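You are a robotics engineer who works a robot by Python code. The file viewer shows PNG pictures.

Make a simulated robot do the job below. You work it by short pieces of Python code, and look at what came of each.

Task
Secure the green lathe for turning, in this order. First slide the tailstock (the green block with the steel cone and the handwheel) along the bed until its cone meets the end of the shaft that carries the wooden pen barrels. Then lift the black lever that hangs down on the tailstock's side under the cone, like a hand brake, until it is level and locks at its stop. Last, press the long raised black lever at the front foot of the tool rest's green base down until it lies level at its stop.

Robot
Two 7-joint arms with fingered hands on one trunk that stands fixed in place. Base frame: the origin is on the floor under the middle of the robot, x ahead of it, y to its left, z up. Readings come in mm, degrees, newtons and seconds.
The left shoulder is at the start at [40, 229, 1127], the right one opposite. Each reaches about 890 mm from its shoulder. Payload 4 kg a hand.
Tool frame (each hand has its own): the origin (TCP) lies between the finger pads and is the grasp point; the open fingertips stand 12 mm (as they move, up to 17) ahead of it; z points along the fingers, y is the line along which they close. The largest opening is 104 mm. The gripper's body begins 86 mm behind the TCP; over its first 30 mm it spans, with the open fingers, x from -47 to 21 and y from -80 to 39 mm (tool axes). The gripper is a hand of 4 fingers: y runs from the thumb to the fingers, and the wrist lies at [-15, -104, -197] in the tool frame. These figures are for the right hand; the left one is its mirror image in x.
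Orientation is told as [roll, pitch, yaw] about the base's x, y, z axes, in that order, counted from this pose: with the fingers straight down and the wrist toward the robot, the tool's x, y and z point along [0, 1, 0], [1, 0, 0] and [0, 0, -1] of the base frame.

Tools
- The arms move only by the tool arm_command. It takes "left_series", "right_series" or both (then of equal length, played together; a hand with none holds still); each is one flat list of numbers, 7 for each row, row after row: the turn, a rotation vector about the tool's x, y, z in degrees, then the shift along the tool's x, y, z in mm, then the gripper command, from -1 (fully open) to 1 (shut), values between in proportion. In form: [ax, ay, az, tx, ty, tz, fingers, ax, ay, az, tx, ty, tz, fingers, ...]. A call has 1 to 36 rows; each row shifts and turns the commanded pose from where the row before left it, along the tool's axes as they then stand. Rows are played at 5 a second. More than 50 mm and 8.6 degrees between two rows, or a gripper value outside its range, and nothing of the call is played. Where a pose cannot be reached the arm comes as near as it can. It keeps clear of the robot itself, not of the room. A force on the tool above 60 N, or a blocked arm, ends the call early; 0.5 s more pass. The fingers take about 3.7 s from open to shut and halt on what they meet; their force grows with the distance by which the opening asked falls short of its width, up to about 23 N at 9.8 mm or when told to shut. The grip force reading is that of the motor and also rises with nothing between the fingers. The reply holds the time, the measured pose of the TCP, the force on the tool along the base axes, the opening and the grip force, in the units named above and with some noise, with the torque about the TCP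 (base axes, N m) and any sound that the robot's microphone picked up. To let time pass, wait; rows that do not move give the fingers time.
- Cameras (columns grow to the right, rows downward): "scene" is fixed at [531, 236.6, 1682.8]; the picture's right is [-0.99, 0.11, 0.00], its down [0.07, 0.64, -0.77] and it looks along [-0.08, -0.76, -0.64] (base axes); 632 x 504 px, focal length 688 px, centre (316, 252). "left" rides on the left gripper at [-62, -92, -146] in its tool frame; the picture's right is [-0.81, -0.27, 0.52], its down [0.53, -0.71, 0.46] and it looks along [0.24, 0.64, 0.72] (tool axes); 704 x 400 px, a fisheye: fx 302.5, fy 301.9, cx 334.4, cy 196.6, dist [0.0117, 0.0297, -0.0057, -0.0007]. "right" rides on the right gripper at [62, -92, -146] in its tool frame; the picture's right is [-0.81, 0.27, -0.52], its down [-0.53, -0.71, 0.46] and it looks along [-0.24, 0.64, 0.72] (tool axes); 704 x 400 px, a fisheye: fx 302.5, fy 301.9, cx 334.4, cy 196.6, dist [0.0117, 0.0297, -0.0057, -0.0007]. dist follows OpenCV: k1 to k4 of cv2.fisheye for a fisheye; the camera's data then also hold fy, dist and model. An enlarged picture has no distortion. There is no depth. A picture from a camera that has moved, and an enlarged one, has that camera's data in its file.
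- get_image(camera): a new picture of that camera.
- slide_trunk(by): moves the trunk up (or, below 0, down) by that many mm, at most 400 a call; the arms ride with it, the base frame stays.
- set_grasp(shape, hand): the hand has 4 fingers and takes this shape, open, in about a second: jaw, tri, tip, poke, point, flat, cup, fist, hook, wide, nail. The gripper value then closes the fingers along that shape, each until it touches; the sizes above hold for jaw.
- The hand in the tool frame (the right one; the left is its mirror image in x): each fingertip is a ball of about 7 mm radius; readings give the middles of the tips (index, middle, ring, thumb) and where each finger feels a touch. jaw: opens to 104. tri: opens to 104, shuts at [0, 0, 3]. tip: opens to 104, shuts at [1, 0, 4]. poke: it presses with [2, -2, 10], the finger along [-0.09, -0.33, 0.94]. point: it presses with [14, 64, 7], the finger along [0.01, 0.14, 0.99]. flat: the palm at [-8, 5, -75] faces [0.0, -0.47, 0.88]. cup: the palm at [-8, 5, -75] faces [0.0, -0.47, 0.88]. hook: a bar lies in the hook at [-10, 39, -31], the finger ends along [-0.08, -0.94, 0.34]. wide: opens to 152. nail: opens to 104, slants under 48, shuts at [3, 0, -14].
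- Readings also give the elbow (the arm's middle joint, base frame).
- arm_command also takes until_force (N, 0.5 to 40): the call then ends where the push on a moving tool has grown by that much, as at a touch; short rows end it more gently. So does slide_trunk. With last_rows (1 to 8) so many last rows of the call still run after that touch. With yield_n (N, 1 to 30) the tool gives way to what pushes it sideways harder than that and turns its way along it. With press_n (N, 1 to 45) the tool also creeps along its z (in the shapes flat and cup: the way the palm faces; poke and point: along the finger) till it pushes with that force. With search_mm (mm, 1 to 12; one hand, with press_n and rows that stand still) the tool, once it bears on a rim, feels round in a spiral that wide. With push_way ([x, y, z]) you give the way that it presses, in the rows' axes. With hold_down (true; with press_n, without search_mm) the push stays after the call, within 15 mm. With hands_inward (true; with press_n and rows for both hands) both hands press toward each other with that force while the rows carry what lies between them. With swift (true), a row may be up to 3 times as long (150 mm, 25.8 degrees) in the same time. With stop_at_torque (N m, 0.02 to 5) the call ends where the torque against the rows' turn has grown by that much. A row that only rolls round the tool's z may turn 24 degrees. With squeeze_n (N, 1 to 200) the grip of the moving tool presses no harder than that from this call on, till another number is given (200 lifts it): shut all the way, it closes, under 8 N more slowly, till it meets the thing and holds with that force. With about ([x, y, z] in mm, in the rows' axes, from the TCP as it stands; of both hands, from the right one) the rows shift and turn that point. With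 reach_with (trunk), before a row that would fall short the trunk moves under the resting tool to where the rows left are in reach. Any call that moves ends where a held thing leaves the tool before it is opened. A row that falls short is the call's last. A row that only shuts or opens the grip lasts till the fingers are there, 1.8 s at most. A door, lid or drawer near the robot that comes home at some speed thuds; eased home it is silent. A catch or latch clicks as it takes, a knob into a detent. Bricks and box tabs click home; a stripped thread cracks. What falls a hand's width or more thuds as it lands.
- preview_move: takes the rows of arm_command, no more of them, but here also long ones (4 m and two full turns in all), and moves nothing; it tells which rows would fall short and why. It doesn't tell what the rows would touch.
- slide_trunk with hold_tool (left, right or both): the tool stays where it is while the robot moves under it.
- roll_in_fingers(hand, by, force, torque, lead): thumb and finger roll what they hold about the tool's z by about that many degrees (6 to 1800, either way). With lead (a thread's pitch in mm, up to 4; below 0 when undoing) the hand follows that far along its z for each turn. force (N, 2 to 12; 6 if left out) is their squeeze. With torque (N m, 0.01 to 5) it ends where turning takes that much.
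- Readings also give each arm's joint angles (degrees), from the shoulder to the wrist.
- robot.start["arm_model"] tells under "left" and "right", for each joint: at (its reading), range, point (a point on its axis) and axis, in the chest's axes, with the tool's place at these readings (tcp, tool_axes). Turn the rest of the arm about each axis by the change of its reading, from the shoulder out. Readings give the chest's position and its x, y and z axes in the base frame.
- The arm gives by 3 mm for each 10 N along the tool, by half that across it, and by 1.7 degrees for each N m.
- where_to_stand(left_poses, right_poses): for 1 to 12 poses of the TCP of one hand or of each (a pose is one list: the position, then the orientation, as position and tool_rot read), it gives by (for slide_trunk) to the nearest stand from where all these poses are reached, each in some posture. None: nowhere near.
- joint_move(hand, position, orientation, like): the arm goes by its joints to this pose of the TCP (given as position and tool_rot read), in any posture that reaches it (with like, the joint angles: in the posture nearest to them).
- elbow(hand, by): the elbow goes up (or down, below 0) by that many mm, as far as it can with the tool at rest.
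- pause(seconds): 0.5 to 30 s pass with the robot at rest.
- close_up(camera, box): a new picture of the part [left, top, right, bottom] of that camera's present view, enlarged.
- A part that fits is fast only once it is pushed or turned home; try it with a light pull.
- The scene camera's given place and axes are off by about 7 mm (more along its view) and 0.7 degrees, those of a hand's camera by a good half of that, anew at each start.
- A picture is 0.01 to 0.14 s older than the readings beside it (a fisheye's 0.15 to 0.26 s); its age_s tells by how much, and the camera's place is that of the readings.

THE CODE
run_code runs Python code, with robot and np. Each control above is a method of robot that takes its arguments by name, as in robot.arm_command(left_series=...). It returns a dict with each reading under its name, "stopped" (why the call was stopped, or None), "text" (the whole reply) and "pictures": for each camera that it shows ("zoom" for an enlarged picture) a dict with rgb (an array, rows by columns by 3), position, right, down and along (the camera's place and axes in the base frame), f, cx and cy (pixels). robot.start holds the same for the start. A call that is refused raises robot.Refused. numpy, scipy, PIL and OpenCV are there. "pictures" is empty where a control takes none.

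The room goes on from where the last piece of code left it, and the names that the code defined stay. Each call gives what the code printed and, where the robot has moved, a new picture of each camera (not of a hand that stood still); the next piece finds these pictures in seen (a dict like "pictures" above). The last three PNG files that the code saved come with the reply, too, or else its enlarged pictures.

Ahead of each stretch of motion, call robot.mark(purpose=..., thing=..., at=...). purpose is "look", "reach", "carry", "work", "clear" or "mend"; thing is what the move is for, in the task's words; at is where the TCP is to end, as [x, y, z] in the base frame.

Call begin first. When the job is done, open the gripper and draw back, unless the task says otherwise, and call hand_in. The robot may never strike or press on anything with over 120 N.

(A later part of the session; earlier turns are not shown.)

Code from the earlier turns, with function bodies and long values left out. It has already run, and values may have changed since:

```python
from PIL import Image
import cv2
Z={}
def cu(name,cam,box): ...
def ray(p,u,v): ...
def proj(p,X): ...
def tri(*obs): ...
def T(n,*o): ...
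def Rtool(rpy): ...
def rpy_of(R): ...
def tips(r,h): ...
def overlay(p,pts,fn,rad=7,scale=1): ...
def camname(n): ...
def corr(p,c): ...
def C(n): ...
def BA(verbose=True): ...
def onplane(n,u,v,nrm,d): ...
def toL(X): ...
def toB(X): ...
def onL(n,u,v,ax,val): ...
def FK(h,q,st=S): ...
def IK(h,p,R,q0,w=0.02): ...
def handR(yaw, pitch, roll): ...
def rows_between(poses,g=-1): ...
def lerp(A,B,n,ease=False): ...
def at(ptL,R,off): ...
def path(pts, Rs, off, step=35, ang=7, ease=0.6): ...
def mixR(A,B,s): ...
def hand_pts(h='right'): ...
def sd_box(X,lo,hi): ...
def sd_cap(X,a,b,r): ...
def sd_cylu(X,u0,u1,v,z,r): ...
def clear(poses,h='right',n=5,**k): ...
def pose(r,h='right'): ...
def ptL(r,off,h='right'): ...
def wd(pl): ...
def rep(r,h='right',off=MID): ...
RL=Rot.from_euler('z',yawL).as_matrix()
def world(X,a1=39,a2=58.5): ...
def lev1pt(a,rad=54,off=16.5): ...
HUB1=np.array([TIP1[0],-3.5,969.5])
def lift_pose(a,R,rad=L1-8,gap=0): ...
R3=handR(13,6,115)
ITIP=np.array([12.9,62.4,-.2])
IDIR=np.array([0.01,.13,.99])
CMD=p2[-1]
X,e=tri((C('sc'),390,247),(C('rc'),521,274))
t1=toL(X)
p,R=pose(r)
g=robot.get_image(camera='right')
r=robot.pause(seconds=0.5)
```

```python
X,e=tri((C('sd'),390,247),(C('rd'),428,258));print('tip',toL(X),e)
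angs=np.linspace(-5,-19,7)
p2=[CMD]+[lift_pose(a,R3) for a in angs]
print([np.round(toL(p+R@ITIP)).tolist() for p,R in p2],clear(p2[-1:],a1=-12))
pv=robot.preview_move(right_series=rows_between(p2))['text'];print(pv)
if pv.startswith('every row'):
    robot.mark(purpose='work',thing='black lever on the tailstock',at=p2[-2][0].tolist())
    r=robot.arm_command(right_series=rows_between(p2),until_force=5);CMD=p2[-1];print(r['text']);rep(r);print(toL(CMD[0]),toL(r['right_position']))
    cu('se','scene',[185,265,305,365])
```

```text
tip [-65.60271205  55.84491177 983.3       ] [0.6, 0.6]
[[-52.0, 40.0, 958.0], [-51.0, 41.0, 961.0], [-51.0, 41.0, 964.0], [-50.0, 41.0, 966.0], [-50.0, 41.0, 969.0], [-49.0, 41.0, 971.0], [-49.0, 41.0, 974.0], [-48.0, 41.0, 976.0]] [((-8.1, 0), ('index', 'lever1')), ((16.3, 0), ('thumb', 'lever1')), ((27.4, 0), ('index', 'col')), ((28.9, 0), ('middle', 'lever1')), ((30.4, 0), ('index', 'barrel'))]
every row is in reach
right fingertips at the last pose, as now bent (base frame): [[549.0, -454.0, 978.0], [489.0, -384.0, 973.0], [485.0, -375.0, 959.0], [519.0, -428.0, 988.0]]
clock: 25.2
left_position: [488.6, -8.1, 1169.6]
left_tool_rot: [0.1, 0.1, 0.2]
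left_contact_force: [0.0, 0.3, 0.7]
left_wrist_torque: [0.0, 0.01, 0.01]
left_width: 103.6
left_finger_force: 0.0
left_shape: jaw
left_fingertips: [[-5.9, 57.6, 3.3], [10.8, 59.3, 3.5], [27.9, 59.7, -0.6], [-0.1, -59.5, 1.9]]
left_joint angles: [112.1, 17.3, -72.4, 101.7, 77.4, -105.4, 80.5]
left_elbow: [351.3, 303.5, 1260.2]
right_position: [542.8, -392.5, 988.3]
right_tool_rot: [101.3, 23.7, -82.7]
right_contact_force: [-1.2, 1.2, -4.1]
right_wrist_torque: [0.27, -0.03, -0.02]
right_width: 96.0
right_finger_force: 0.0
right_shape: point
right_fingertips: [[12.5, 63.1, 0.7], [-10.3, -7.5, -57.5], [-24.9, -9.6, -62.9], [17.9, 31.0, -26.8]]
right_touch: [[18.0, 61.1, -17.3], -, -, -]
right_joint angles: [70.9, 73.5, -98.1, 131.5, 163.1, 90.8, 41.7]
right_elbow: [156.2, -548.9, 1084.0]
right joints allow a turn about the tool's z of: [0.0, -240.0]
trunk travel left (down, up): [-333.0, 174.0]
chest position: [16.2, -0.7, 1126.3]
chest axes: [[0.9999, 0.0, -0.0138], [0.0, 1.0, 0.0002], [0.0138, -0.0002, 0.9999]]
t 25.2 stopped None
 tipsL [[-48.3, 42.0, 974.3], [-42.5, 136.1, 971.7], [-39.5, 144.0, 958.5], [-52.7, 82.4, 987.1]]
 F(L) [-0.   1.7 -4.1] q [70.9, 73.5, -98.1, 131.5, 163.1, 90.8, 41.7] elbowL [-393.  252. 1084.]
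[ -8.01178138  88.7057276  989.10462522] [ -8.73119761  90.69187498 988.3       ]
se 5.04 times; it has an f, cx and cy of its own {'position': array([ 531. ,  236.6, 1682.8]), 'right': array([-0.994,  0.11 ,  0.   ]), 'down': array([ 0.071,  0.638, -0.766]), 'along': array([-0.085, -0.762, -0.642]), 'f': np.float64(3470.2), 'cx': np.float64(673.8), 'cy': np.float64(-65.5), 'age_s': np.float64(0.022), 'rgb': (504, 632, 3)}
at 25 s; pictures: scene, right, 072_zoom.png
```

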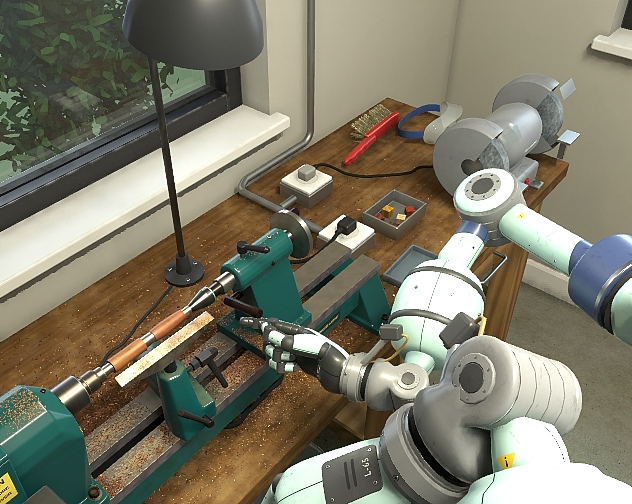

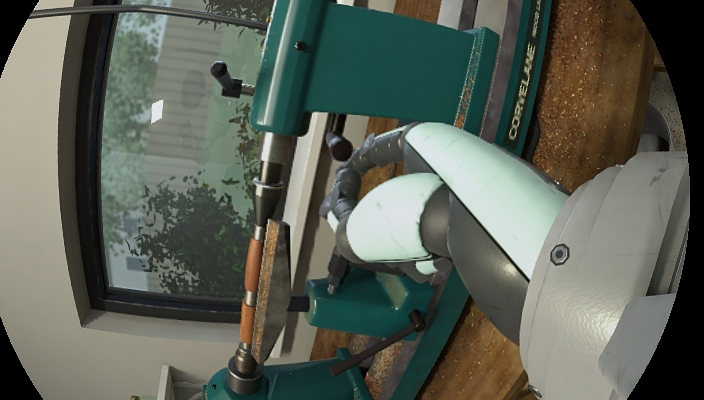

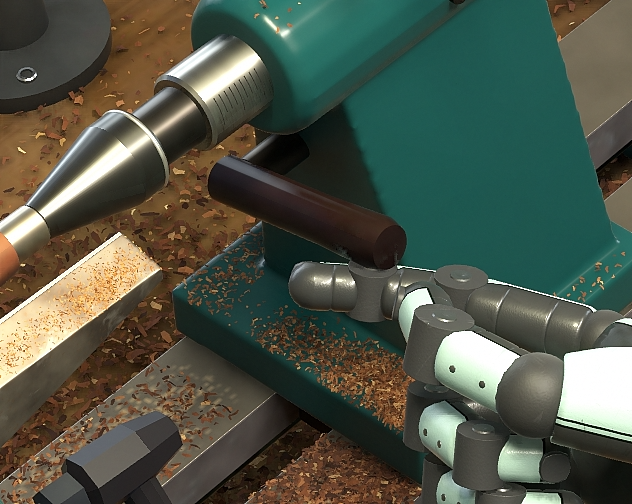

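```python
cu('re','right',[315,280,445,398])
a=toL(tri((C('s2'),253,399),(C('rb'),148,475),(C('l1'),66,431),(C('r7'),226,517),(C('r1'),58,116))[0]);print('tip',a)
b=toL(tri((C('s2'),350,437),(C('rb'),549,283),(C('l1'),188,547),(C('r7'),486,531),(C('r1'),13,417))[0]);print('hubface',b)
c_=toL(tri((C('rb'),278,409),(C('r7'),314,517),(C('r1'),51,215))[0]);print('grip start',c_)
d_=toL(tri((C('rb'),520,277),(C('r7'),476,517),(C('r1'),33,403))[0]);print('root',d_)
overlay(C('re'),[toB(x) for x in(a,b,c_,d_)],'a.png',rad=5)
print('banjo front',toL(tri((C('rb'),452,182),(C('r1'),117,404),(C('l1'),232,480))[0]),toL(tri((C('rb'),110,131),(C('r1'),272,230))[0]))
print('panel',toL(tri((C('l0'),441,103),(C('r0'),243,42))[0]),'head foot',toL(tri((C('l0'),486,116),(C('rb'),325,607))[0]))
```

```text
re 4.37 times; it has an f, cx and cy of its own {'position': array([ 378.8, -340.7, 1053.9]), 'right': array([-0.358,  0.063, -0.932]), 'down': array([ 0.442,  0.89 , -0.11 ]), 'along': array([ 0.822, -0.452, -0.346]), 'f': np.float64(1321.9), 'cx': np.float64(105.6), 'cy': np.float64(-375.2), 'age_s': np.float64(0.175), 'rgb': (704, 704, 3)}
tip [111.58321656  80.71732021 958.        ]
hubface [ 67.10819878  80.06709472 884.3       ]
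grip start [ 98.2966012   78.69102994 934.4       ]
root [ 68.95950018  76.39657934 888.8       ]
banjo front [ 58.76205024  60.45098388 902.2       ] [ 66.12295601  38.20267908 970.        ]
panel [283.19315551 102.67110923 979.6       ] head foot [233.32628051  46.35241981 890.        ]
at 25 s; pictures: a.png
```

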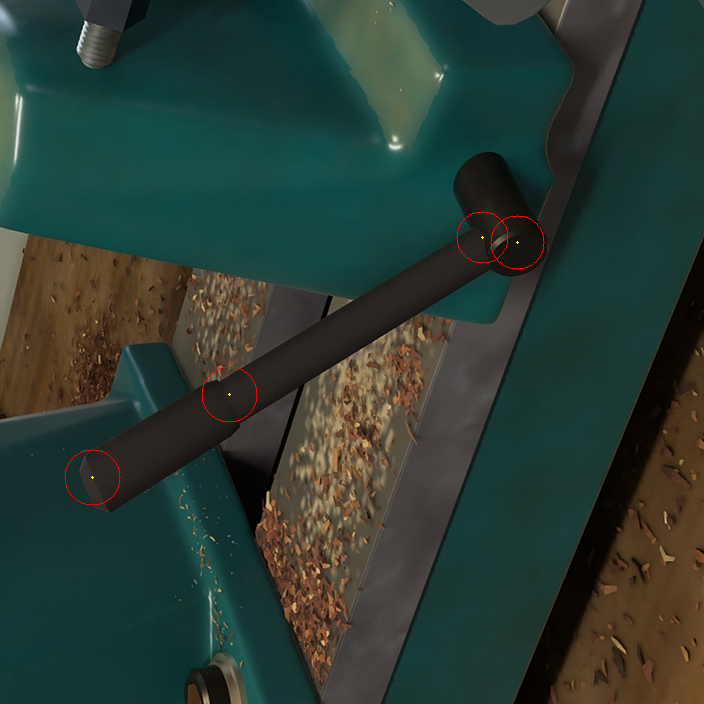

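```python
HUB2=np.array([67.5,79.5,884.3]);L2=86;A2=58.8
IDX2=ITIP-12*IDIR
def press_pose(a,R,rad=72,gap=0):
    d=np.array([np.cos(np.radians(a)),0,np.sin(np.radians(a))]);f=RL.T@R@IDIR
    n=np.cross(d,f);n/=np.linalg.norm(n);t=np.array([-d[2],0,d[0]]);n*=np.sign(n@t)
    return at(HUB2+rad*d+12.5*n+gap*t,R,IDX2)
def plan3(Ra,Rb):
    pre=press_pose(A2,Ra,gap=9);c=toL(pre[0]+Ra@IDX2);s=toL(CMD[0]+CMD[1]@IDX2)
    pl=path([s,s+[8,20,-12],[-5,104,968],[55,98,972],c],[CMD[1],CMD[1],mixR(CMD[1],Ra,.4),mixR(CMD[1],Ra,.88),Ra],IDX2,step=22,ang=7,ease=.5)
    angs=np.linspace(A2,-3,20)
    p2=[pre]+[press_pose(a,mixR(Ra,Rb,i/19)) for i,a in enumerate(angs)]
    return pl,p2,angs
for ya,yb in [((5,0,45),(5,0,30)),((10,0,50),(12,0,35)),((0,0,60),(5,0,45)),((13,0,60),(13,0,45))]:
    Ra,Rb=handR(*ya),handR(*yb);pl,p2,angs=plan3(Ra,Rb)
    print(ya,yb,len(pl),'dir',np.round(RL.T@Ra@IDIR,2),np.round(RL.T@Rb@IDIR,2));print('  ',clear(pl[1:],a1=-12,n=6))
    for i in(0,6,13,19):print('     ',round(angs[i]),np.round(toL(p2[i+1][0]+p2[i+1][1]@ITIP)),[(v[0],k) for v,k in clear([p2[i+1]],a1=-12,a2=angs[i],n=4)])
    print('  ',robot.preview_move(right_series=rows_between(pl+p2[1::2]+p2[-1:]))['text'].split('\n')[0])
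    q=np.array(r['right_joint angles'])
    for k,(p_,R_) in enumerate(pl+p2):
        q,e=IK('right',p_-[16,0,-5],R_,q)
        if k in(len(pl)-1,len(pl)+len(p2)-1):print('   q',np.round(q),np.round(toL(FK('right',q)[2][3])))
```

```text
(5, 0, 45) (5, 0, 30) 16 dir [ 0.44 -0.82 -0.36] [ 0.34 -0.83 -0.44]
   [((1.6, 0), ('index', 'lever1')), ((5.1, 14), ('index', 'post')), ((6.3, 14), ('index', 'lever2')), ((11.7, 14), ('thumb', 'lever2')), ((15.1, 14), ('middle', 'lever2')), ((20.3, 14), ('ring', 'lever2'))]
      59 [101.  63. 947.] [(-2.0, ('index', 'lever2')), (5.1, ('index', 'post')), (10.8, ('thumb', 'lever2')), (11.7, ('middle', 'lever2'))]
      39 [122.  63. 933.] [(-2.0, ('index', 'lever2')), (10.8, ('thumb', 'lever2')), (10.9, ('middle', 'lever2')), (15.3, ('ring', 'lever2'))]
      17 [138.  63. 910.] [(-1.9, ('index', 'lever2')), (11.2, ('thumb', 'lever2')), (12.2, ('middle', 'lever2')), (18.9, ('ring', 'lever2'))]
      -3 [144.  64. 886.] [(-1.9, ('index', 'lever2')), (12.1, ('thumb', 'lever2')), (14.3, ('middle', 'lever2')), (16.1, ('index', 'bed'))]
   every row is in reach
   q [ 70.  46. -99. 111. 164. 108. -27.] [-237.  229. 1033.]
   q [  66.   36. -102.   97.  164.  105.  -36.] [-185.  245. 1002.]
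(10, 0, 50) (12, 0, 35) 16 dir [ 0.54 -0.77 -0.32] [ 0.47 -0.77 -0.42]
   [((1.1, 0), ('index', 'lever1')), ((4.8, 14), ('index', 'post')), ((5.9, 14), ('index', 'lever2')), ((12.5, 14), ('thumb', 'lever2')), ((13.7, 14), ('middle', 'lever2')), ((17.5, 14), ('ring', 'lever2'))]
      59 [103.  62. 947.] [(-2.0, ('index', 'lever2')), (5.2, ('index', 'post')), (10.3, ('middle', 'lever2')), (10.8, ('thumb', 'lever2'))]
      39 [123.  63. 933.] [(-2.0, ('index', 'lever2')), (9.3, ('middle', 'lever2')), (11.0, ('thumb', 'lever2')), (12.7, ('ring', 'lever2'))]
      17 [140.  63. 910.] [(-1.9, ('index', 'lever2')), (10.7, ('middle', 'lever2')), (11.8, ('thumb', 'lever2')), (17.0, ('ring', 'lever2'))]
      -3 [146.  65. 887.] [(-1.9, ('index', 'lever2')), (13.2, ('middle', 'lever2')), (13.2, ('thumb', 'lever2')), (16.7, ('index', 'bed'))]
   every row is in reach
   q [  74.   48. -105.  113.  164.  103.  -19.] [-248.  224. 1049.]
   q [  70.   39. -109.  100.  164.  100.  -27.] [-200.  235. 1023.]
(0, 0, 60) (5, 0, 45) 14 dir [ 0.45 -0.86 -0.25] [ 0.44 -0.82 -0.36]
   [((1.6, 0), ('index', 'lever1')), ((5.3, 12), ('index', 'post')), ((6.6, 12), ('index', 'lever2')), ((11.1, 12), ('thumb', 'lever2')), ((13.3, 12), ('middle', 'lever2')), ((18.2, 12), ('ring', 'lever2'))]
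      59 [101.  63. 948.] [(-2.0, ('index', 'lever2')), (5.3, ('index', 'post')), (10.5, ('thumb', 'lever2')), (12.6, ('middle', 'lever2'))]
      39 [122.  63. 935.] [(-1.9, ('index', 'lever2')), (10.7, ('thumb', 'lever2')), (13.2, ('middle', 'lever2')), (17.9, ('index', 'post'))]
      17 [139.  64. 912.] [(-1.9, ('index', 'lever2')), (11.8, ('thumb', 'lever2')), (14.8, ('middle', 'lever2')), (24.7, ('ring', 'lever2'))]
      -3 [145.  65. 888.] [(-1.9, ('index', 'lever2')), (13.8, ('thumb', 'lever2')), (16.5, ('middle', 'lever2')), (17.9, ('index', 'bed'))]
   every row is in reach
   q [ 64.  42. -91. 107. 161. 111. -17.] [-218.  239. 1006.]
   q [ 63.  35. -98.  95. 161. 104. -24.] [-184.  251.  989.]
(13, 0, 60) (13, 0, 45) 14 dir [ 0.63 -0.73 -0.25] [ 0.55 -0.75 -0.36]
   [((1.6, 0), ('index', 'lever1')), ((4.8, 12), ('index', 'post')), ((5.7, 12), ('index', 'lever2')), ((12.2, 12), ('middle', 'lever2')), ((13.2, 12), ('thumb', 'lever2')), ((14.9, 12), ('ring', 'lever2'))]
      59 [104.  62. 948.] [(-2.0, ('index', 'lever2')), (5.6, ('index', 'post')), (9.6, ('middle', 'lever2')), (10.9, ('thumb', 'lever2'))]
      39 [124.  63. 934.] [(-1.9, ('index', 'lever2')), (9.7, ('middle', 'lever2')), (11.4, ('thumb', 'lever2')), (14.5, ('ring', 'lever2'))]
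      17 [141.  64. 911.] [(-1.9, ('index', 'lever2')), (12.0, ('middle', 'lever2')), (12.7, ('thumb', 'lever2')), (20.3, ('ring', 'lever2'))]
      -3 [147.  66. 888.] [(-1.9, ('index', 'lever2')), (14.6, ('thumb', 'lever2')), (14.8, ('middle', 'lever2')), (18.1, ('index', 'bed'))]
   every row is in reach
   q [  77.   49. -110.  114.  164.  101.   -7.] [-249.  222. 1061.]
   q [  72.   39. -111.  100.  164.   99.  -16.] [-195.  235. 1027.]
at 25 s; pictures: scene
```

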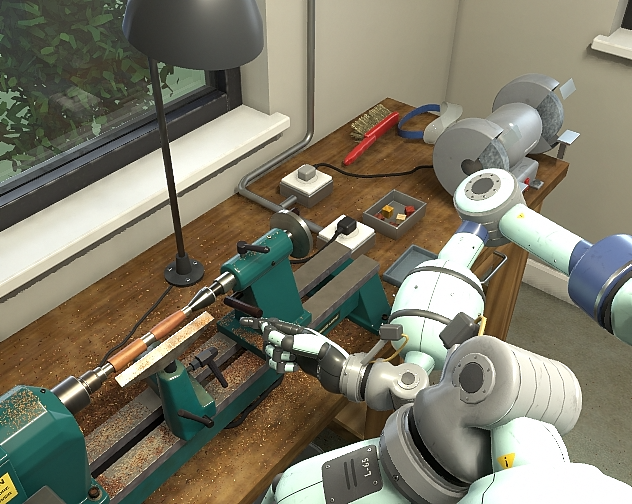

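```python
Ra,Rb=handR(7,0,55),handR(8,0,40)
pre=press_pose(A2,Ra,gap=9);c=toL(pre[0]+Ra@IDX2);s=toL(CMD[0]+CMD[1]@IDX2)
pl=path([s,s+[7,17,-14],[-5,104,966],[55,98,971],c],[CMD[1],CMD[1],mixR(CMD[1],Ra,.4),mixR(CMD[1],Ra,.88),Ra],IDX2,step=22,ang=7,ease=.5)
print(clear(pl[1:],a1=-12,n=8));print([np.round(toL(p+R@ITIP)).tolist() for p,R in pl])
pv=robot.preview_move(right_series=rows_between(pl))['text'];print(pv)
if pv.startswith('every row'):
    robot.mark(purpose='reach',thing="long black lever at the front foot of the tool rest's base",at=pl[-1][0].tolist())
    r=robot.arm_command(right_series=rows_between(pl));CMD=pl[-1];print(r['text']);rep(r);print(toL(CMD[0]),toL(r['right_position']),rpy_of(Ra))
    cu('sf','scene',[130,290,290,450]);cu('rf','right',[290,110,420,250])
```

```text
[((1.6, 0), ('index', 'lever1')), ((4.9, 13), ('index', 'post')), ((6.1, 13), ('index', 'lever2')), ((12.1, 13), ('thumb', 'lever2')), ((13.3, 13), ('middle', 'lever2')), ((17.1, 13), ('ring', 'lever2')), ((23.6, 0), ('thumb', 'lever1')), ((35.2, 0), ('index', 'col'))]
[[-48.0, 41.0, 976.0], [-45.0, 49.0, 969.0], [-41.0, 58.0, 962.0], [-34.0, 68.0, 957.0], [-24.0, 78.0, 957.0], [-12.0, 87.0, 960.0], [1.0, 94.0, 965.0], [15.0, 99.0, 969.0], [28.0, 100.0, 972.0], [41.0, 98.0, 972.0], [54.0, 93.0, 970.0], [66.0, 86.0, 966.0], [78.0, 77.0, 961.0], [87.0, 69.0, 956.0], [95.0, 62.0, 952.0]]
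every row is in reach
right fingertips at the last pose, as now bent (base frame): [[635.0, -338.0, 952.0], [568.0, -281.0, 923.0], [557.0, -285.0, 912.0], [609.0, -305.0, 952.0]]
clock: 29.0
left_position: [488.5, -7.9, 1169.7]
left_tool_rot: [0.1, 0.1, 0.2]
left_contact_force: [-0.1, -0.1, 0.2]
left_wrist_torque: [0.0, 0.02, -0.01]
left_width: 103.6
left_finger_force: 0.2
left_shape: jaw
left_fingertips: [[-5.9, 57.6, 3.3], [10.8, 59.3, 3.5], [27.9, 59.7, -0.6], [-0.1, -59.5, 1.9]]
left_joint angles: [112.0, 17.3, -72.4, 101.8, 77.4, -105.4, 80.6]
left_elbow: [348.7, 305.9, 1262.8]
right_position: [624.5, -288.8, 913.2]
right_tool_rot: [66.5, -26.6, -84.0]
right_contact_force: [1.2, -0.7, 0.0]
right_wrist_torque: [-0.01, -0.02, 0.02]
right_width: 0.0
right_finger_force: 0.1
right_shape: point
right_fingertips: [[14.5, 62.0, 0.0], [-10.3, -7.5, -57.5], [-24.9, -9.6, -62.9], [17.9, 31.0, -26.8]]
right_joint angles: [50.2, 45.4, -74.8, 111.1, 150.4, 99.7, -30.9]
right_elbow: [248.8, -453.9, 966.0]
right joints allow a turn about the tool's z of: [140.0, -170.0]
trunk travel left (down, up): [-333.0, 174.0]
chest position: [16.1, -0.6, 1126.5]
chest axes: [[0.9999, 0.0, -0.0137], [0.0, 1.0, 0.0], [0.0137, 0.0, 0.9999]]
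t 29.0 stopped None
 tipsL [[95.8, 64.5, 952.9], [86.0, 152.3, 921.9], [75.6, 156.5, 910.9], [99.0, 105.5, 951.3]]
 F(L) [ 0.4 -1.3  0. ] q [50.2, 45.4, -74.8, 111.1, 150.4, 99.7, -30.9] elbowL [-261.  254.  966.]
[122.66179856 104.77065365 913.62032673] [122.31129914 106.70574541 913.2       ] [ 66.46519052 -26.68700803 -84.0795536 ]
sf 3.15 times; it has an f, cx and cy of its own {'position': array([ 531. ,  236.6, 1682.8]), 'right': array([-0.994,  0.11 ,  0.   ]), 'down': array([ 0.071,  0.638, -0.766]), 'along': array([-0.085, -0.762, -0.642]), 'f': np.float64(2168.9), 'cx': np.float64(649.9), 'cy': np.float64(-119.7), 'age_s': np.float64(0.04), 'rgb': (504, 632, 3)}
rf 4.79 times; it has an f, cx and cy of its own {'position': array([ 498.2, -166.4,  976.2]), 'right': array([-0.742, -0.568, -0.356]), 'down': array([ 0.168,  0.357, -0.919]), 'along': array([ 0.649, -0.742, -0.17 ]), 'f': np.float64(1448.3), 'cx': np.float64(245.8), 'cy': np.float64(438.0), 'age_s': np.float64(0.16), 'rgb': (704, 704, 3)}
at 29 s; pictures: scene, right, 082_zoom.png, 083_zoom.png
```

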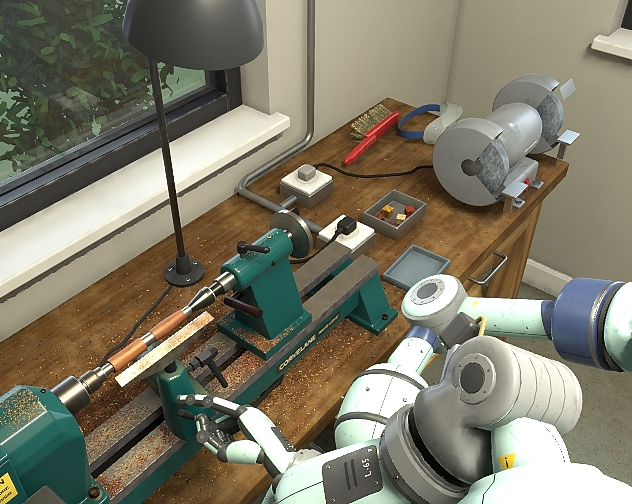

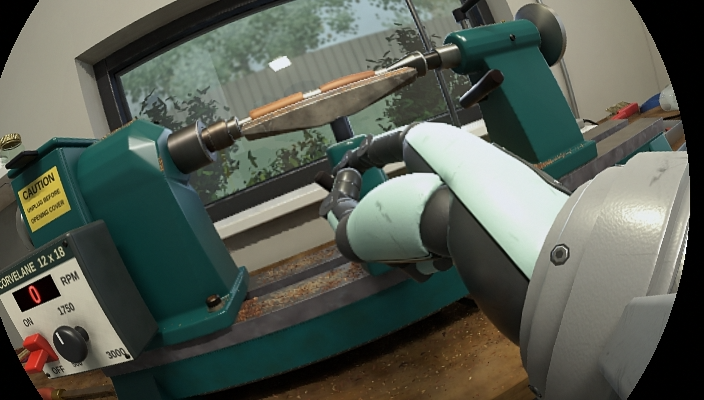

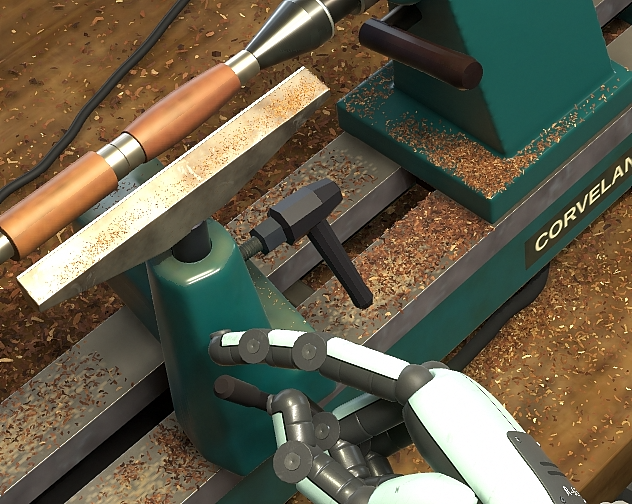

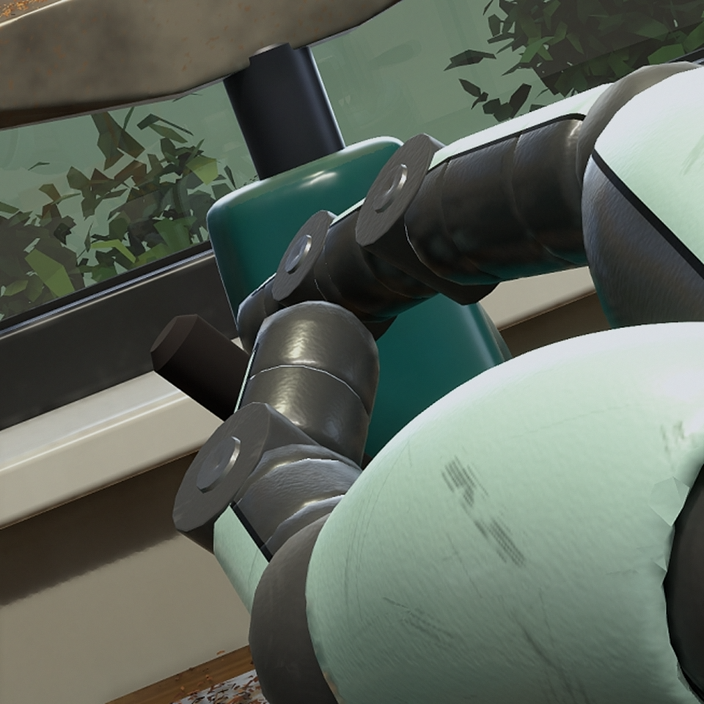

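```python
HUB2=np.array([67.5,78,884.3])
angs=np.linspace(A2-1,-3,19)
p2=[CMD]+[press_pose(a,mixR(Ra,Rb,(i+1)/19)) for i,a in enumerate(angs)]
print(clear(p2[-1:],a1=-12,a2=-3,n=10))
pv=robot.preview_move(right_series=rows_between(p2))['text'];print(pv)
if pv.startswith('every row'):
    robot.mark(purpose='work',thing="long black lever at the front foot of the tool rest's base",at=p2[-1][0].tolist())
    r=robot.arm_command(right_series=rows_between(p2),until_force=20);CMD=p2[-1];print(r['text']);rep(r);print(toL(CMD[0]),toL(r['right_position']),rpy_of(Rb))
    cu('sg','scene',[125,370,255,500]);cu('rg','right',[290,110,420,250])
```

```text
[((-1.9, 0), ('index', 'lever2')), ((13.5, 0), ('thumb', 'lever2')), ((15.1, 0), ('middle', 'lever2')), ((16.5, 0), ('index', 'bed')), ((26.2, 0), ('ring', 'lever2')), ((28.5, 0), ('index', 'banjo')), ((37.1, 0), ('index', 'post')), ((37.8, 0), ('middle', 'banjo')), ((38.3, 0), ('ring', 'banjo')), ((43.6, 0), ('middle', 'bed'))]
every row is in reach
right fingertips at the last pose, as now bent (base frame): [[671.0, -300.0, 888.0], [598.0, -252.0, 858.0], [585.0, -258.0, 850.0], [644.0, -269.0, 885.0]]
clock: 33.5
left_position: [487.9, -8.7, 1169.5]
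left_tool_rot: [0.0, 0.1, 0.2]
left_contact_force: [0.3, 0.4, -0.6]
left_wrist_torque: [-0.01, -0.02, 0.01]
left_width: 103.6
left_finger_force: 0.1
left_shape: jaw
left_fingertips: [[-5.9, 57.6, 3.3], [10.8, 59.3, 3.5], [27.9, 59.7, -0.6], [-0.1, -59.5, 1.9]]
left_joint angles: [112.0, 17.3, -72.4, 101.8, 77.4, -105.4, 80.6]
left_elbow: [348.7, 305.9, 1262.8]
right_position: [652.2, -260.7, 848.2]
right_tool_rot: [54.3, -37.3, -76.5]
right_contact_force: [-1.2, -0.4, 7.4]
right_wrist_torque: [-0.28, -0.07, -0.02]
right_width: 0.0
right_finger_force: 0.0
right_shape: point
right_fingertips: [[16.5, 69.7, -2.8], [-10.3, -7.5, -57.5], [-24.9, -9.6, -62.9], [17.9, 31.0, -26.8]]
right_touch: [[13.0, 60.3, -17.7], -, -, -]
right_joint angles: [44.9, 36.0, -72.5, 97.1, 143.7, 93.6, -42.9]
right_elbow: [257.4, -408.0, 926.4]
right joints allow a turn about the tool's z of: [160.0, -160.0]
trunk travel left (down, up): [-333.0, 174.0]
chest position: [14.3, 0.3, 1127.5]
chest axes: [[0.9999, 0.0, -0.0126], [0.0, 1.0, -0.0003], [0.0126, 0.0003, 0.9999]]
heard: click
t 33.5 stopped None
 tipsL [[144.0, 63.7, 902.4], [127.8, 152.6, 863.7], [114.9, 156.3, 855.5], [148.8, 107.6, 891.0]]
 F(L) [-1.1  0.6  7.4] q [44.9, 36.0, -72.5, 97.1, 143.7, 93.6, -42.9] elbowL [-222.  281.  926.]
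[161.4582078  104.51748273 841.43676338] [161.76662984 107.12631549 848.2       ] [ 53.45117184 -36.85707139 -76.17868756]
sg 3.88 times; it has an f, cx and cy of its own {'position': array([ 531. ,  236.6, 1682.8]), 'right': array([-0.994,  0.11 ,  0.   ]), 'down': array([ 0.071,  0.638, -0.766]), 'along': array([-0.085, -0.762, -0.642]), 'f': np.float64(2669.4), 'cx': np.float64(804.5), 'cy': np.float64(-457.5), 'age_s': np.float64(0.035), 'rgb': (504, 632, 3)}
rg 4.79 times; it has an f, cx and cy of its own {'position': array([ 534. , -128.1,  900.3]), 'right': array([-0.768, -0.63 , -0.117]), 'down': array([ 0.024,  0.154, -0.988]), 'along': array([ 0.64 , -0.761, -0.103]), 'f': np.float64(1448.3), 'cx': np.float64(245.8), 'cy': np.float64(438.0), 'age_s': np.float64(0.155), 'rgb': (704, 704, 3)}
at 34 s; pictures: scene, right, 087_zoom.png, 088_zoom.png
```

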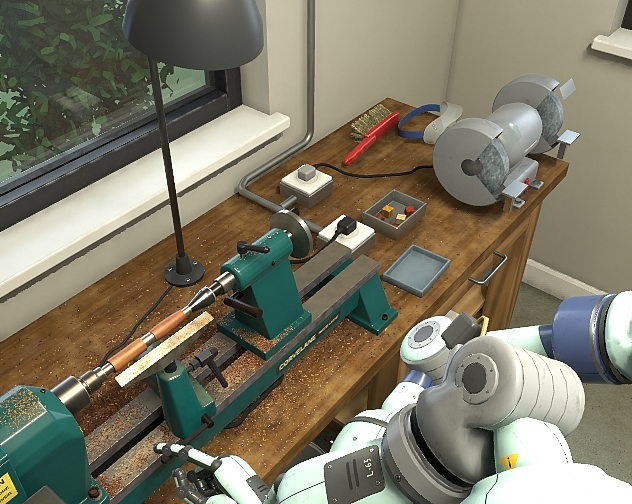

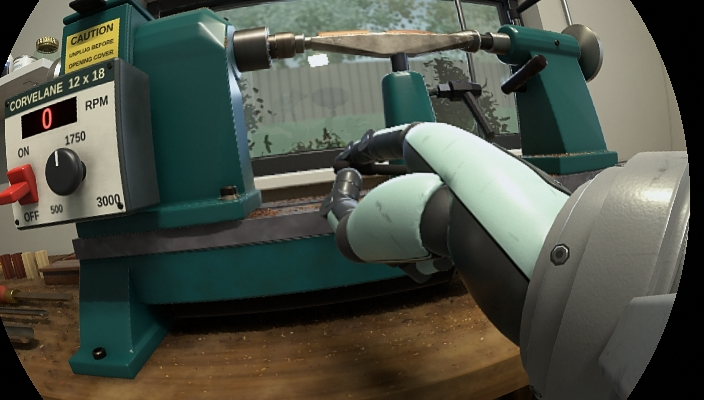

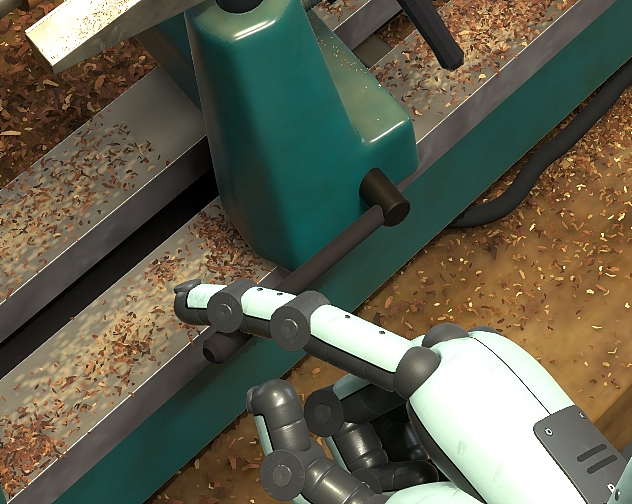

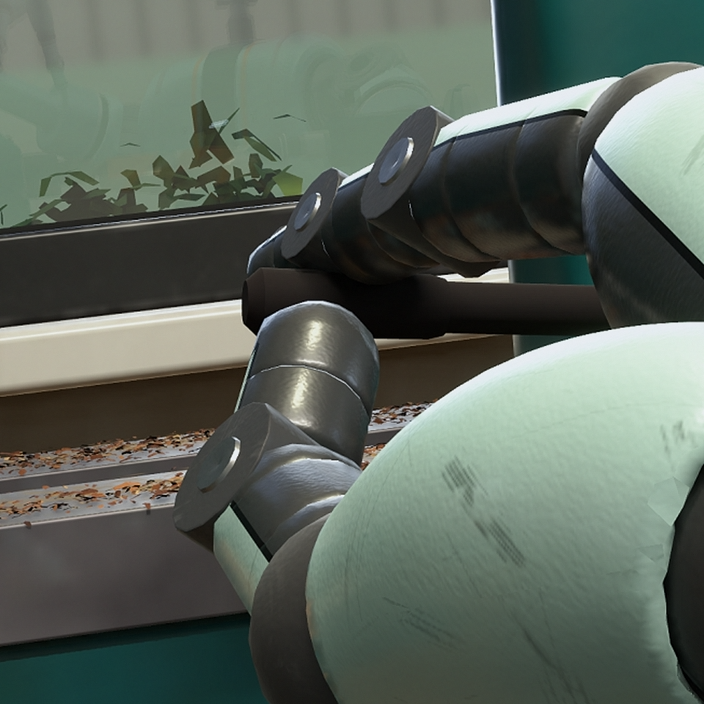

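```python
X,e=tri((C('sg'),211,353),(C('rg'),243,302));t2=toL(X);print('tip',t2,e,np.degrees(np.arctan2(t2[2]-884.3,t2[0]-67.1)))
a=onL('sg',211,353,1,80.5);b=onL('sg',397,213,1,80);print(a,b,np.degrees(np.arctan2(a[2]-b[2],a[0]-b[0])))
a=onL('s2',253,399,1,80.5);b=onL('s2',350,437,1,80);print(a,b,np.degrees(np.arctan2(a[2]-b[2],a[0]-b[0])))
a=onL('rg',260,302,1,80.5);b=onL('rg',590,309,1,77);print(a,b,np.degrees(np.arctan2(a[2]-b[2],a[0]-b[0])))
```

```text
tip [152.10142241  80.50520046 897.9       ] [0.4, 0.4] 9.09012734455812
[152.5  80.5 897.8] [ 66.9  80.  884.1] 9.092887444764024
[112.3  80.5 958.4] [ 67.6  80.  886. ] 58.30868045823331
[149.4  80.5 897.7] [101.8  77.  891.2] 7.775908641251186
at 34 s; pictures: none, as the robot has not moved
```

```python
p2=[CMD]+lerp(CMD,(CMD[0]+RL@np.array([1,-2,-15.]),CMD[1]),5)
robot.mark(purpose='work',thing="long black lever at the front foot of the tool rest's base",at=p2[-1][0].tolist())
r=robot.arm_command(right_series=rows_between(p2),until_force=15);CMD=p2[-1];print(r['text']);rep(r);print(toL(CMD[0]),toL(r['right_position']))
cu('sh','scene',[125,370,255,500]);cu('rh','right',[290,90,420,230])
```

```text
clock: 35.2
left_position: [487.0, -5.8, 1169.2]
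left_tool_rot: [0.0, 0.0, 0.2]
left_contact_force: [0.1, -0.1, 0.0]
left_wrist_torque: [-0.01, 0.0, 0.01]
left_width: 103.6
left_finger_force: 0.1
left_shape: jaw
left_fingertips: [[-5.9, 57.6, 3.3], [10.8, 59.3, 3.5], [27.9, 59.7, -0.6], [-0.1, -59.5, 1.9]]
left_joint angles: [112.0, 17.4, -72.3, 101.7, 77.4, -105.4, 80.4]
left_elbow: [348.0, 303.5, 1260.3]
right_position: [654.6, -263.1, 850.6]
right_tool_rot: [55.8, -39.3, -77.8]
right_contact_force: [1.9, -2.6, 15.0]
right_wrist_torque: [-0.39, 0.04, -0.02]
right_width: 95.9
right_finger_force: 0.0
right_shape: point
right_fingertips: [[12.5, 61.8, 0.5], [-10.3, -7.5, -57.5], [-24.9, -9.6, -62.9], [17.9, 31.0, -26.8]]
right_touch: [[10.0, 56.4, -16.0], -, -, -]
right_joint angles: [45.8, 36.0, -73.7, 96.0, 142.2, 94.1, -42.4]
right_elbow: [259.9, -409.1, 925.1]
right joints allow a turn about the tool's z of: [160.0, -160.0]
trunk travel left (down, up): [-332.0, 175.0]
chest position: [14.4, 1.8, 1125.9]
chest axes: [[0.9999, 0.0, -0.0116], [0.0, 1.0, -0.0007], [0.0116, 0.0007, 0.9999]]
stopped in row 5 (right hand): the force on the tool changed by as much as was asked; the commanded pose now lies on the row's line, as far along as the tool got
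t 35.2 stopped stopped in row 5 (right hand): the force on the tool changed by as much as was asked; the commanded pose now lies on the row's line, as far along as the tool got
 tipsL [[145.7, 64.8, 897.5], [128.1, 150.1, 864.3], [115.2, 153.4, 855.9], [148.8, 106.0, 893.3]]
 F(L) [-0.5 -3.2 15. ] q [45.8, 36.0, -73.7, 96.0, 142.2, 94.1, -42.4] elbowL [-221.  278.  925.]
[162.4582078  102.51748273 826.43676338] [161.7784775  103.73222362 850.6       ]
sh 3.88 times; it has an f, cx and cy of its own {'position': array([ 531. ,  236.6, 1682.8]), 'right': array([-0.994,  0.11 ,  0.   ]), 'down': array([ 0.071,  0.638, -0.766]), 'along': array([-0.085, -0.762, -0.642]), 'f': np.float64(2669.4), 'cx': np.float64(804.5), 'cy': np.float64(-457.5), 'age_s': np.float64(0.041), 'rgb': (504, 632, 3)}
rh 4.73 times; it has an f, cx and cy of its own {'position': array([ 536.3, -129.5,  896.9]), 'right': array([-0.769, -0.628, -0.119]), 'down': array([ 0.052,  0.124, -0.991]), 'along': array([ 0.637, -0.768, -0.062]), 'f': np.float64(1431.2), 'cx': np.float64(245.4), 'cy': np.float64(540.8), 'age_s': np.float64(0.162), 'rgb': (704, 704, 3)}
at 35 s; pictures: scene, right, 091_zoom.png, 092_zoom.png
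```

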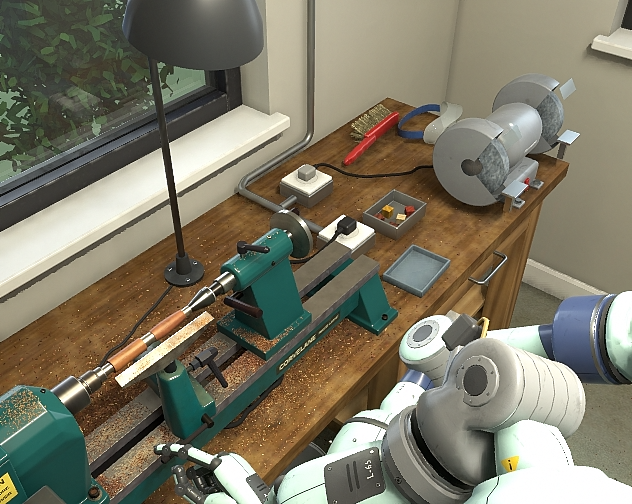

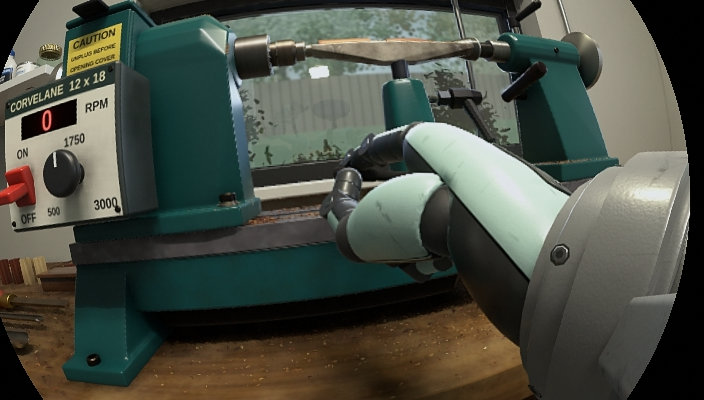

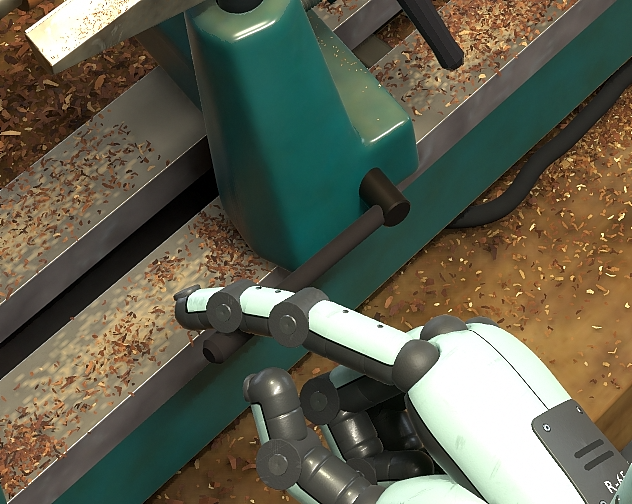

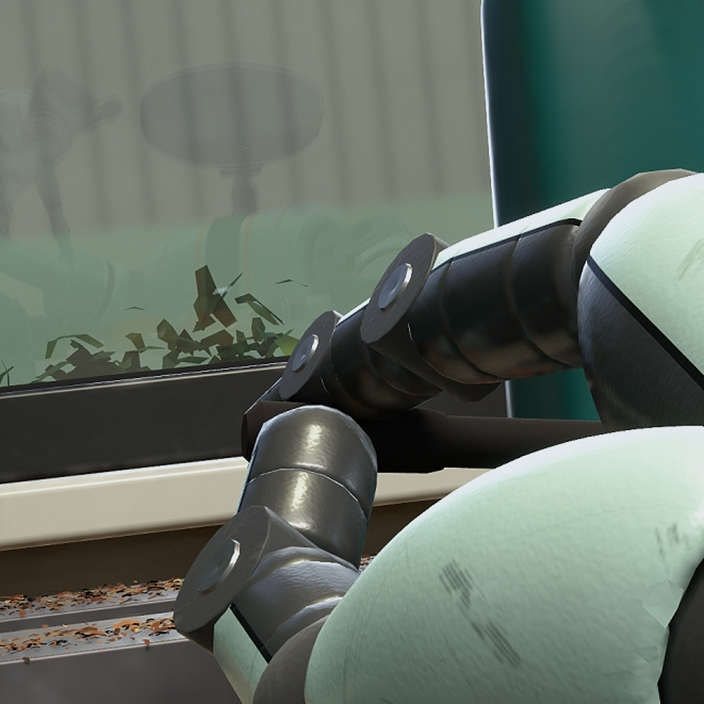

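```python
def shift(a,b,box):
    l,t,rr,bb=box
    A=cv2.cvtColor(np.ascontiguousarray(Z[a]['rgb']),cv2.COLOR_RGB2GRAY).astype(np.float32);B=cv2.cvtColor(np.ascontiguousarray(Z[b]['rgb']),cv2.COLOR_RGB2GRAY).astype(np.float32)
    return np.abs(A[t:bb,l:rr]-B[t:bb,l:rr]).mean()
def cen(a,box):
    l,t,rr,bb=box;im=Z[a]['rgb'][t:bb,l:rr].astype(int);m=(im.max(2)<55)&(im[...,0]>=im[...,1]);ys,xs=np.nonzero(m);return round(xs.mean()+l,2),round(ys.mean()+t,2),len(xs)
print(cen('sg',[198,338,228,368]),cen('sh',[198,338,228,368]))
print(cen('sd',[370,215,412,262]),cen('se',[370,215,412,262]))
Image.fromarray(np.hstack([Z['sg']['rgb'][320:380,190:260],Z['sh']['rgb'][320:380,190:260]])).resize((980,420),Image.BICUBIC).save('a.png')
```

```text
(np.float64(212.44), np.float64(353.39), 463) (np.float64(212.54), np.float64(353.56), 476)
(np.float64(387.8), np.float64(244.36), 1077) (np.float64(387.59), np.float64(243.86), 1077)
at 35 s; pictures: a.png
```

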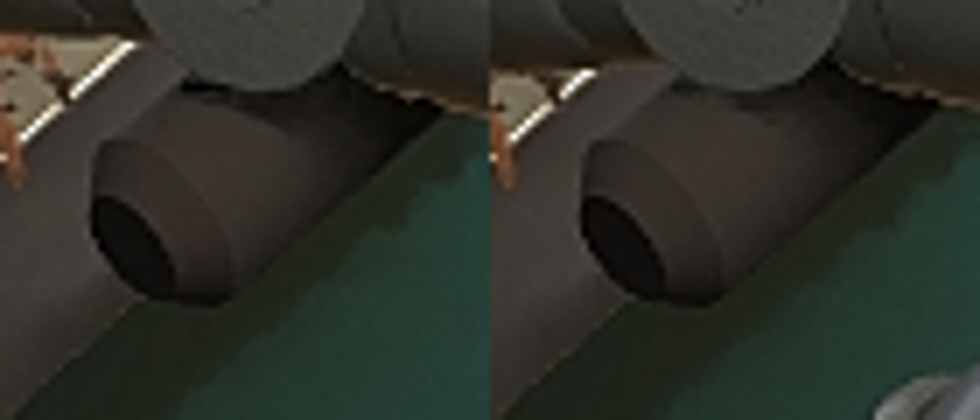

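```python
A=(CMD[0]+np.array([0,0,8.]),CMD[1]);s=toL(A[0]+A[1]@ITIP);Re=handR(10,8,45)
pl=path([s,s+[-2,10,42],s+[-25,60,90],s+[-55,115,115]],[A[1],A[1],mixR(A[1],Re,.6),Re],ITIP,step=25,ease=.6)
print(len(pl),clear(pl[2:],a1=-12,a2=9),wd(pl));pv=robot.preview_move(right_series=rows_between(pl))['text'];print(pv)
if pv.startswith('every row'):
    robot.mark(purpose='clear',thing="long black lever at the front foot of the tool rest's base",at=pl[-1][0].tolist())
    r=robot.arm_command(right_series=rows_between(pl));CMD=pl[-1];print(r['text']);rep(r)
    cu('si','scene',[125,370,255,500]);cu('sj','scene',[185,265,305,365]);cu('sk','scene',[180,285,220,325])
```

```text
11 [((0.6, 0), ('index', 'lever2')), ((15.4, 0), ('middle', 'lever2')), ((16.4, 0), ('thumb', 'lever2')), ((22.7, 0), ('ring', 'lever2')), ((32.0, 0), ('index', 'banjo'))] [503, 496, 486, 472, 451, 426, 400, 378, 359, 344, 334]
every row is in reach
right fingertips at the last pose, as now bent (base frame): [[549.0, -258.0, 999.0], [474.0, -208.0, 980.0], [461.0, -213.0, 972.0], [522.0, -227.0, 1003.0]]
clock: 37.7
left_position: [489.3, -7.8, 1169.6]
left_tool_rot: [0.0, 0.1, 0.3]
left_contact_force: [0.5, -0.4, -0.6]
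left_wrist_torque: [0.04, 0.01, -0.01]
left_width: 103.6
left_finger_force: 0.0
left_shape: jaw
left_fingertips: [[-5.9, 57.6, 3.3], [10.8, 59.3, 3.5], [27.9, 59.7, -0.6], [-0.1, -59.5, 1.9]]
left_joint angles: [112.1, 17.4, -72.3, 101.7, 77.5, -105.4, 80.4]
left_elbow: [350.9, 303.5, 1259.3]
right_position: [529.3, -211.5, 960.6]
right_tool_rot: [53.3, -28.7, -74.4]
right_contact_force: [-0.1, 0.8, -0.1]
right_wrist_torque: [0.01, 0.04, 0.02]
right_width: 0.0
right_finger_force: 0.1
right_shape: point
right_fingertips: [[14.4, 62.6, -0.2], [-10.3, -7.5, -57.5], [-24.9, -9.6, -62.9], [17.9, 31.0, -26.8]]
right_joint angles: [22.6, 24.3, -41.9, 133.2, 132.4, 101.4, -80.6]
right_elbow: [182.8, -352.1, 833.7]
right joints allow a turn about the tool's z of: [50.0, -110.0]
trunk travel left (down, up): [-332.0, 175.0]
chest position: [14.5, -0.6, 1125.2]
chest axes: [[0.9999, 0.0, -0.0135], [0.0, 1.0, -0.0001], [0.0135, 0.0001, 0.9999]]
t 37.7 stopped None
 tipsL [[92.5, 181.5, 1000.9], [72.9, 270.8, 979.9], [60.5, 275.2, 971.5], [93.7, 222.9, 1002.1]]
 F(L) [ 0.5  0.6 -0.1] q [22.6, 24.3, -41.9, 133.2, 132.4, 101.4, -80.6] elbowL [-236.  373.  834.]
si 3.88 times; it has an f, cx and cy of its own {'position': array([ 531. ,  236.6, 1682.8]), 'right': array([-0.994,  0.11 ,  0.   ]), 'down': array([ 0.071,  0.638, -0.766]), 'along': array([-0.085, -0.762, -0.642]), 'f': np.float64(2669.4), 'cx': np.float64(804.5), 'cy': np.float64(-457.5), 'age_s': np.float64(0.018), 'rgb': (504, 632, 3)}
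sj 5.04 times; it has an f, cx and cy of its own {'position': array([ 531. ,  236.6, 1682.8]), 'right': array([-0.994,  0.11 ,  0.   ]), 'down': array([ 0.071,  0.638, -0.766]), 'along': array([-0.085, -0.762, -0.642]), 'f': np.float64(3470.2), 'cx': np.float64(673.8), 'cy': np.float64(-65.5), 'age_s': np.float64(0.018), 'rgb': (504, 632, 3)}
sk 12.60 times; it has an f, cx and cy of its own {'position': array([ 531. ,  236.6, 1682.8]), 'right': array([-0.994,  0.11 ,  0.   ]), 'down': array([ 0.071,  0.638, -0.766]), 'along': array([-0.085, -0.762, -0.642]), 'f': np.float64(8675.4), 'cx': np.float64(1777.6), 'cy': np.float64(-415.8), 'age_s': np.float64(0.018), 'rgb': (504, 632, 3)}
at 38 s; pictures: scene, right, 096_zoom.png, 097_zoom.png, 098_zoom.png
```

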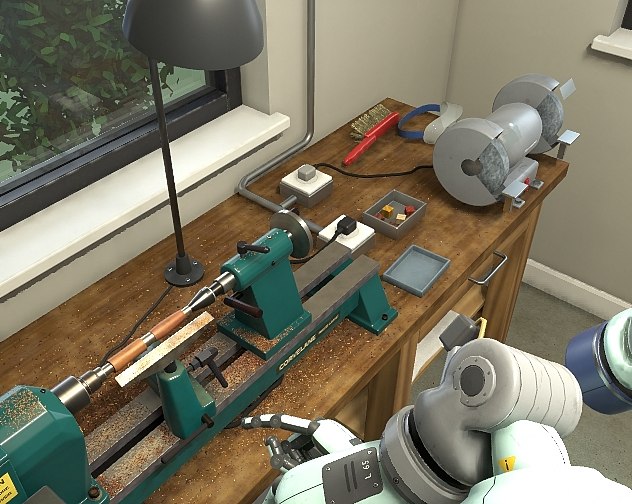

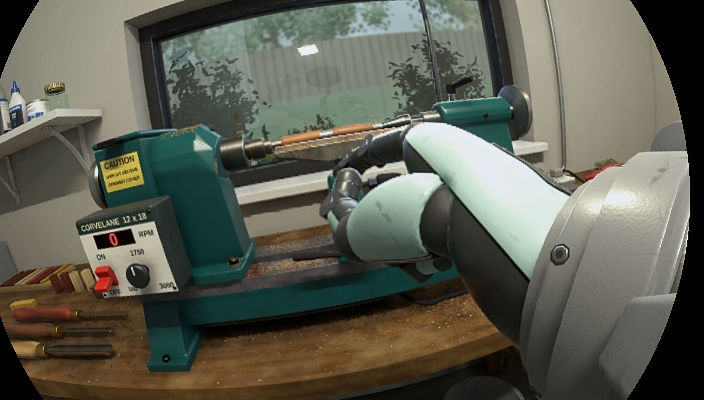

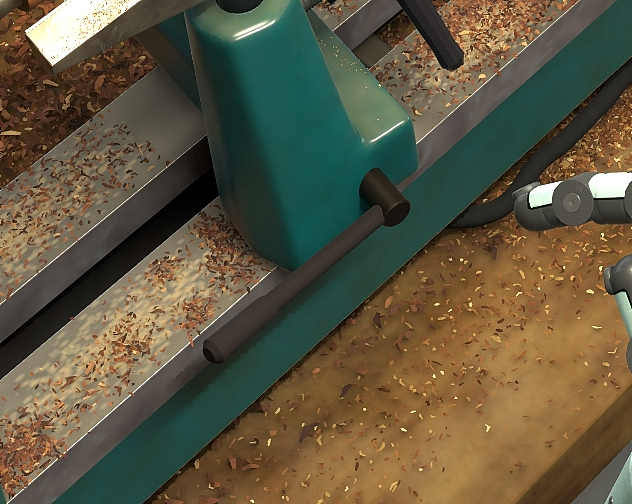

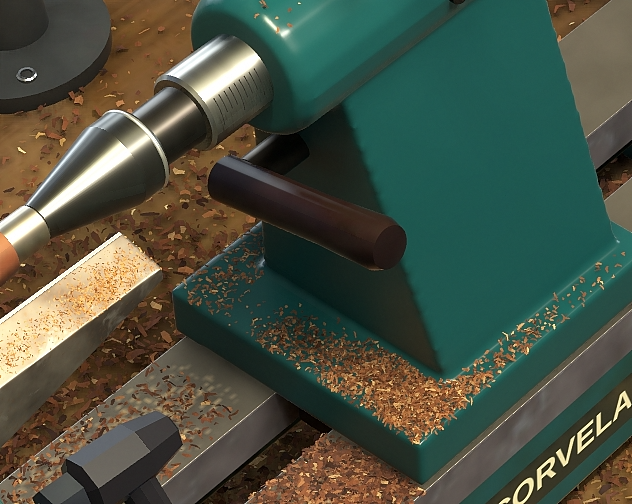

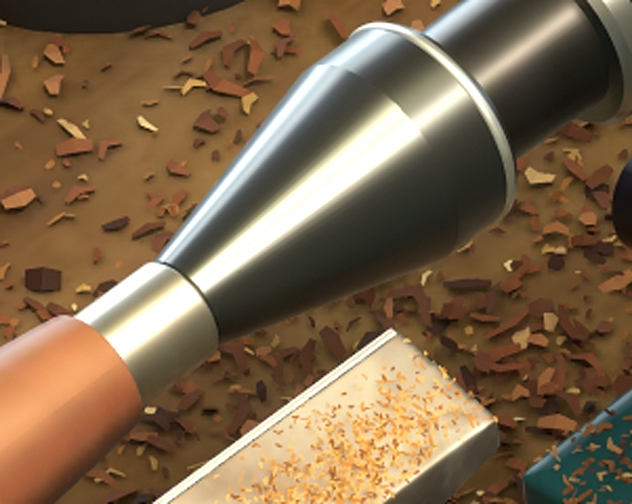

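```python
robot.mark(purpose='clear',thing='lathe',at=list(r['right_position']))
r=robot.set_grasp(shape='jaw',hand='right');rep(r);print(r['right_width'],r['right_shape'])
```

```text
t 38.6 stopped None
 tipsL [[89.9, 181.5, 992.4], [83.0, 187.6, 974.7], [67.6, 185.5, 966.1], [135.7, 269.0, 933.7]]
 F(L) [0.1 0.1 0.2] q [22.6, 24.3, -41.9, 133.1, 132.3, 101.3, -80.5] elbowL [-235.  372.  837.]
95.5 jaw
at 39 s; pictures: scene, right
```

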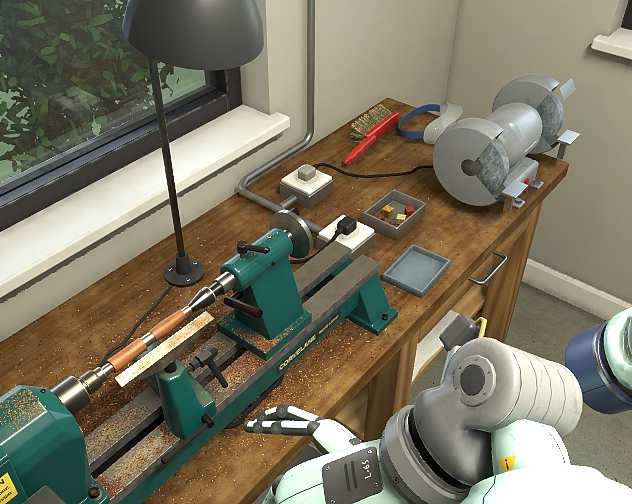

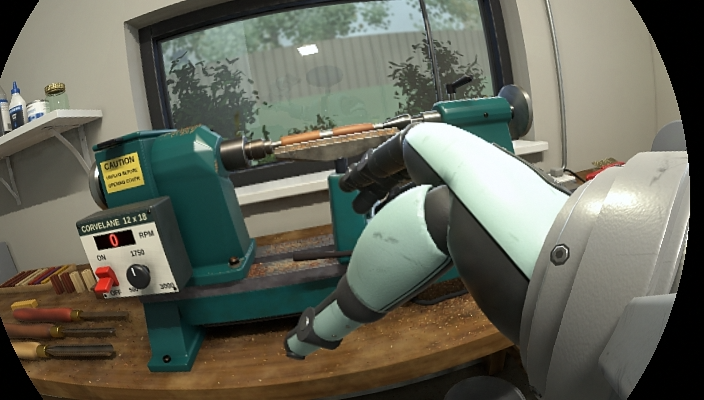

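Request:
hand_in()

```text
Handed in.
```

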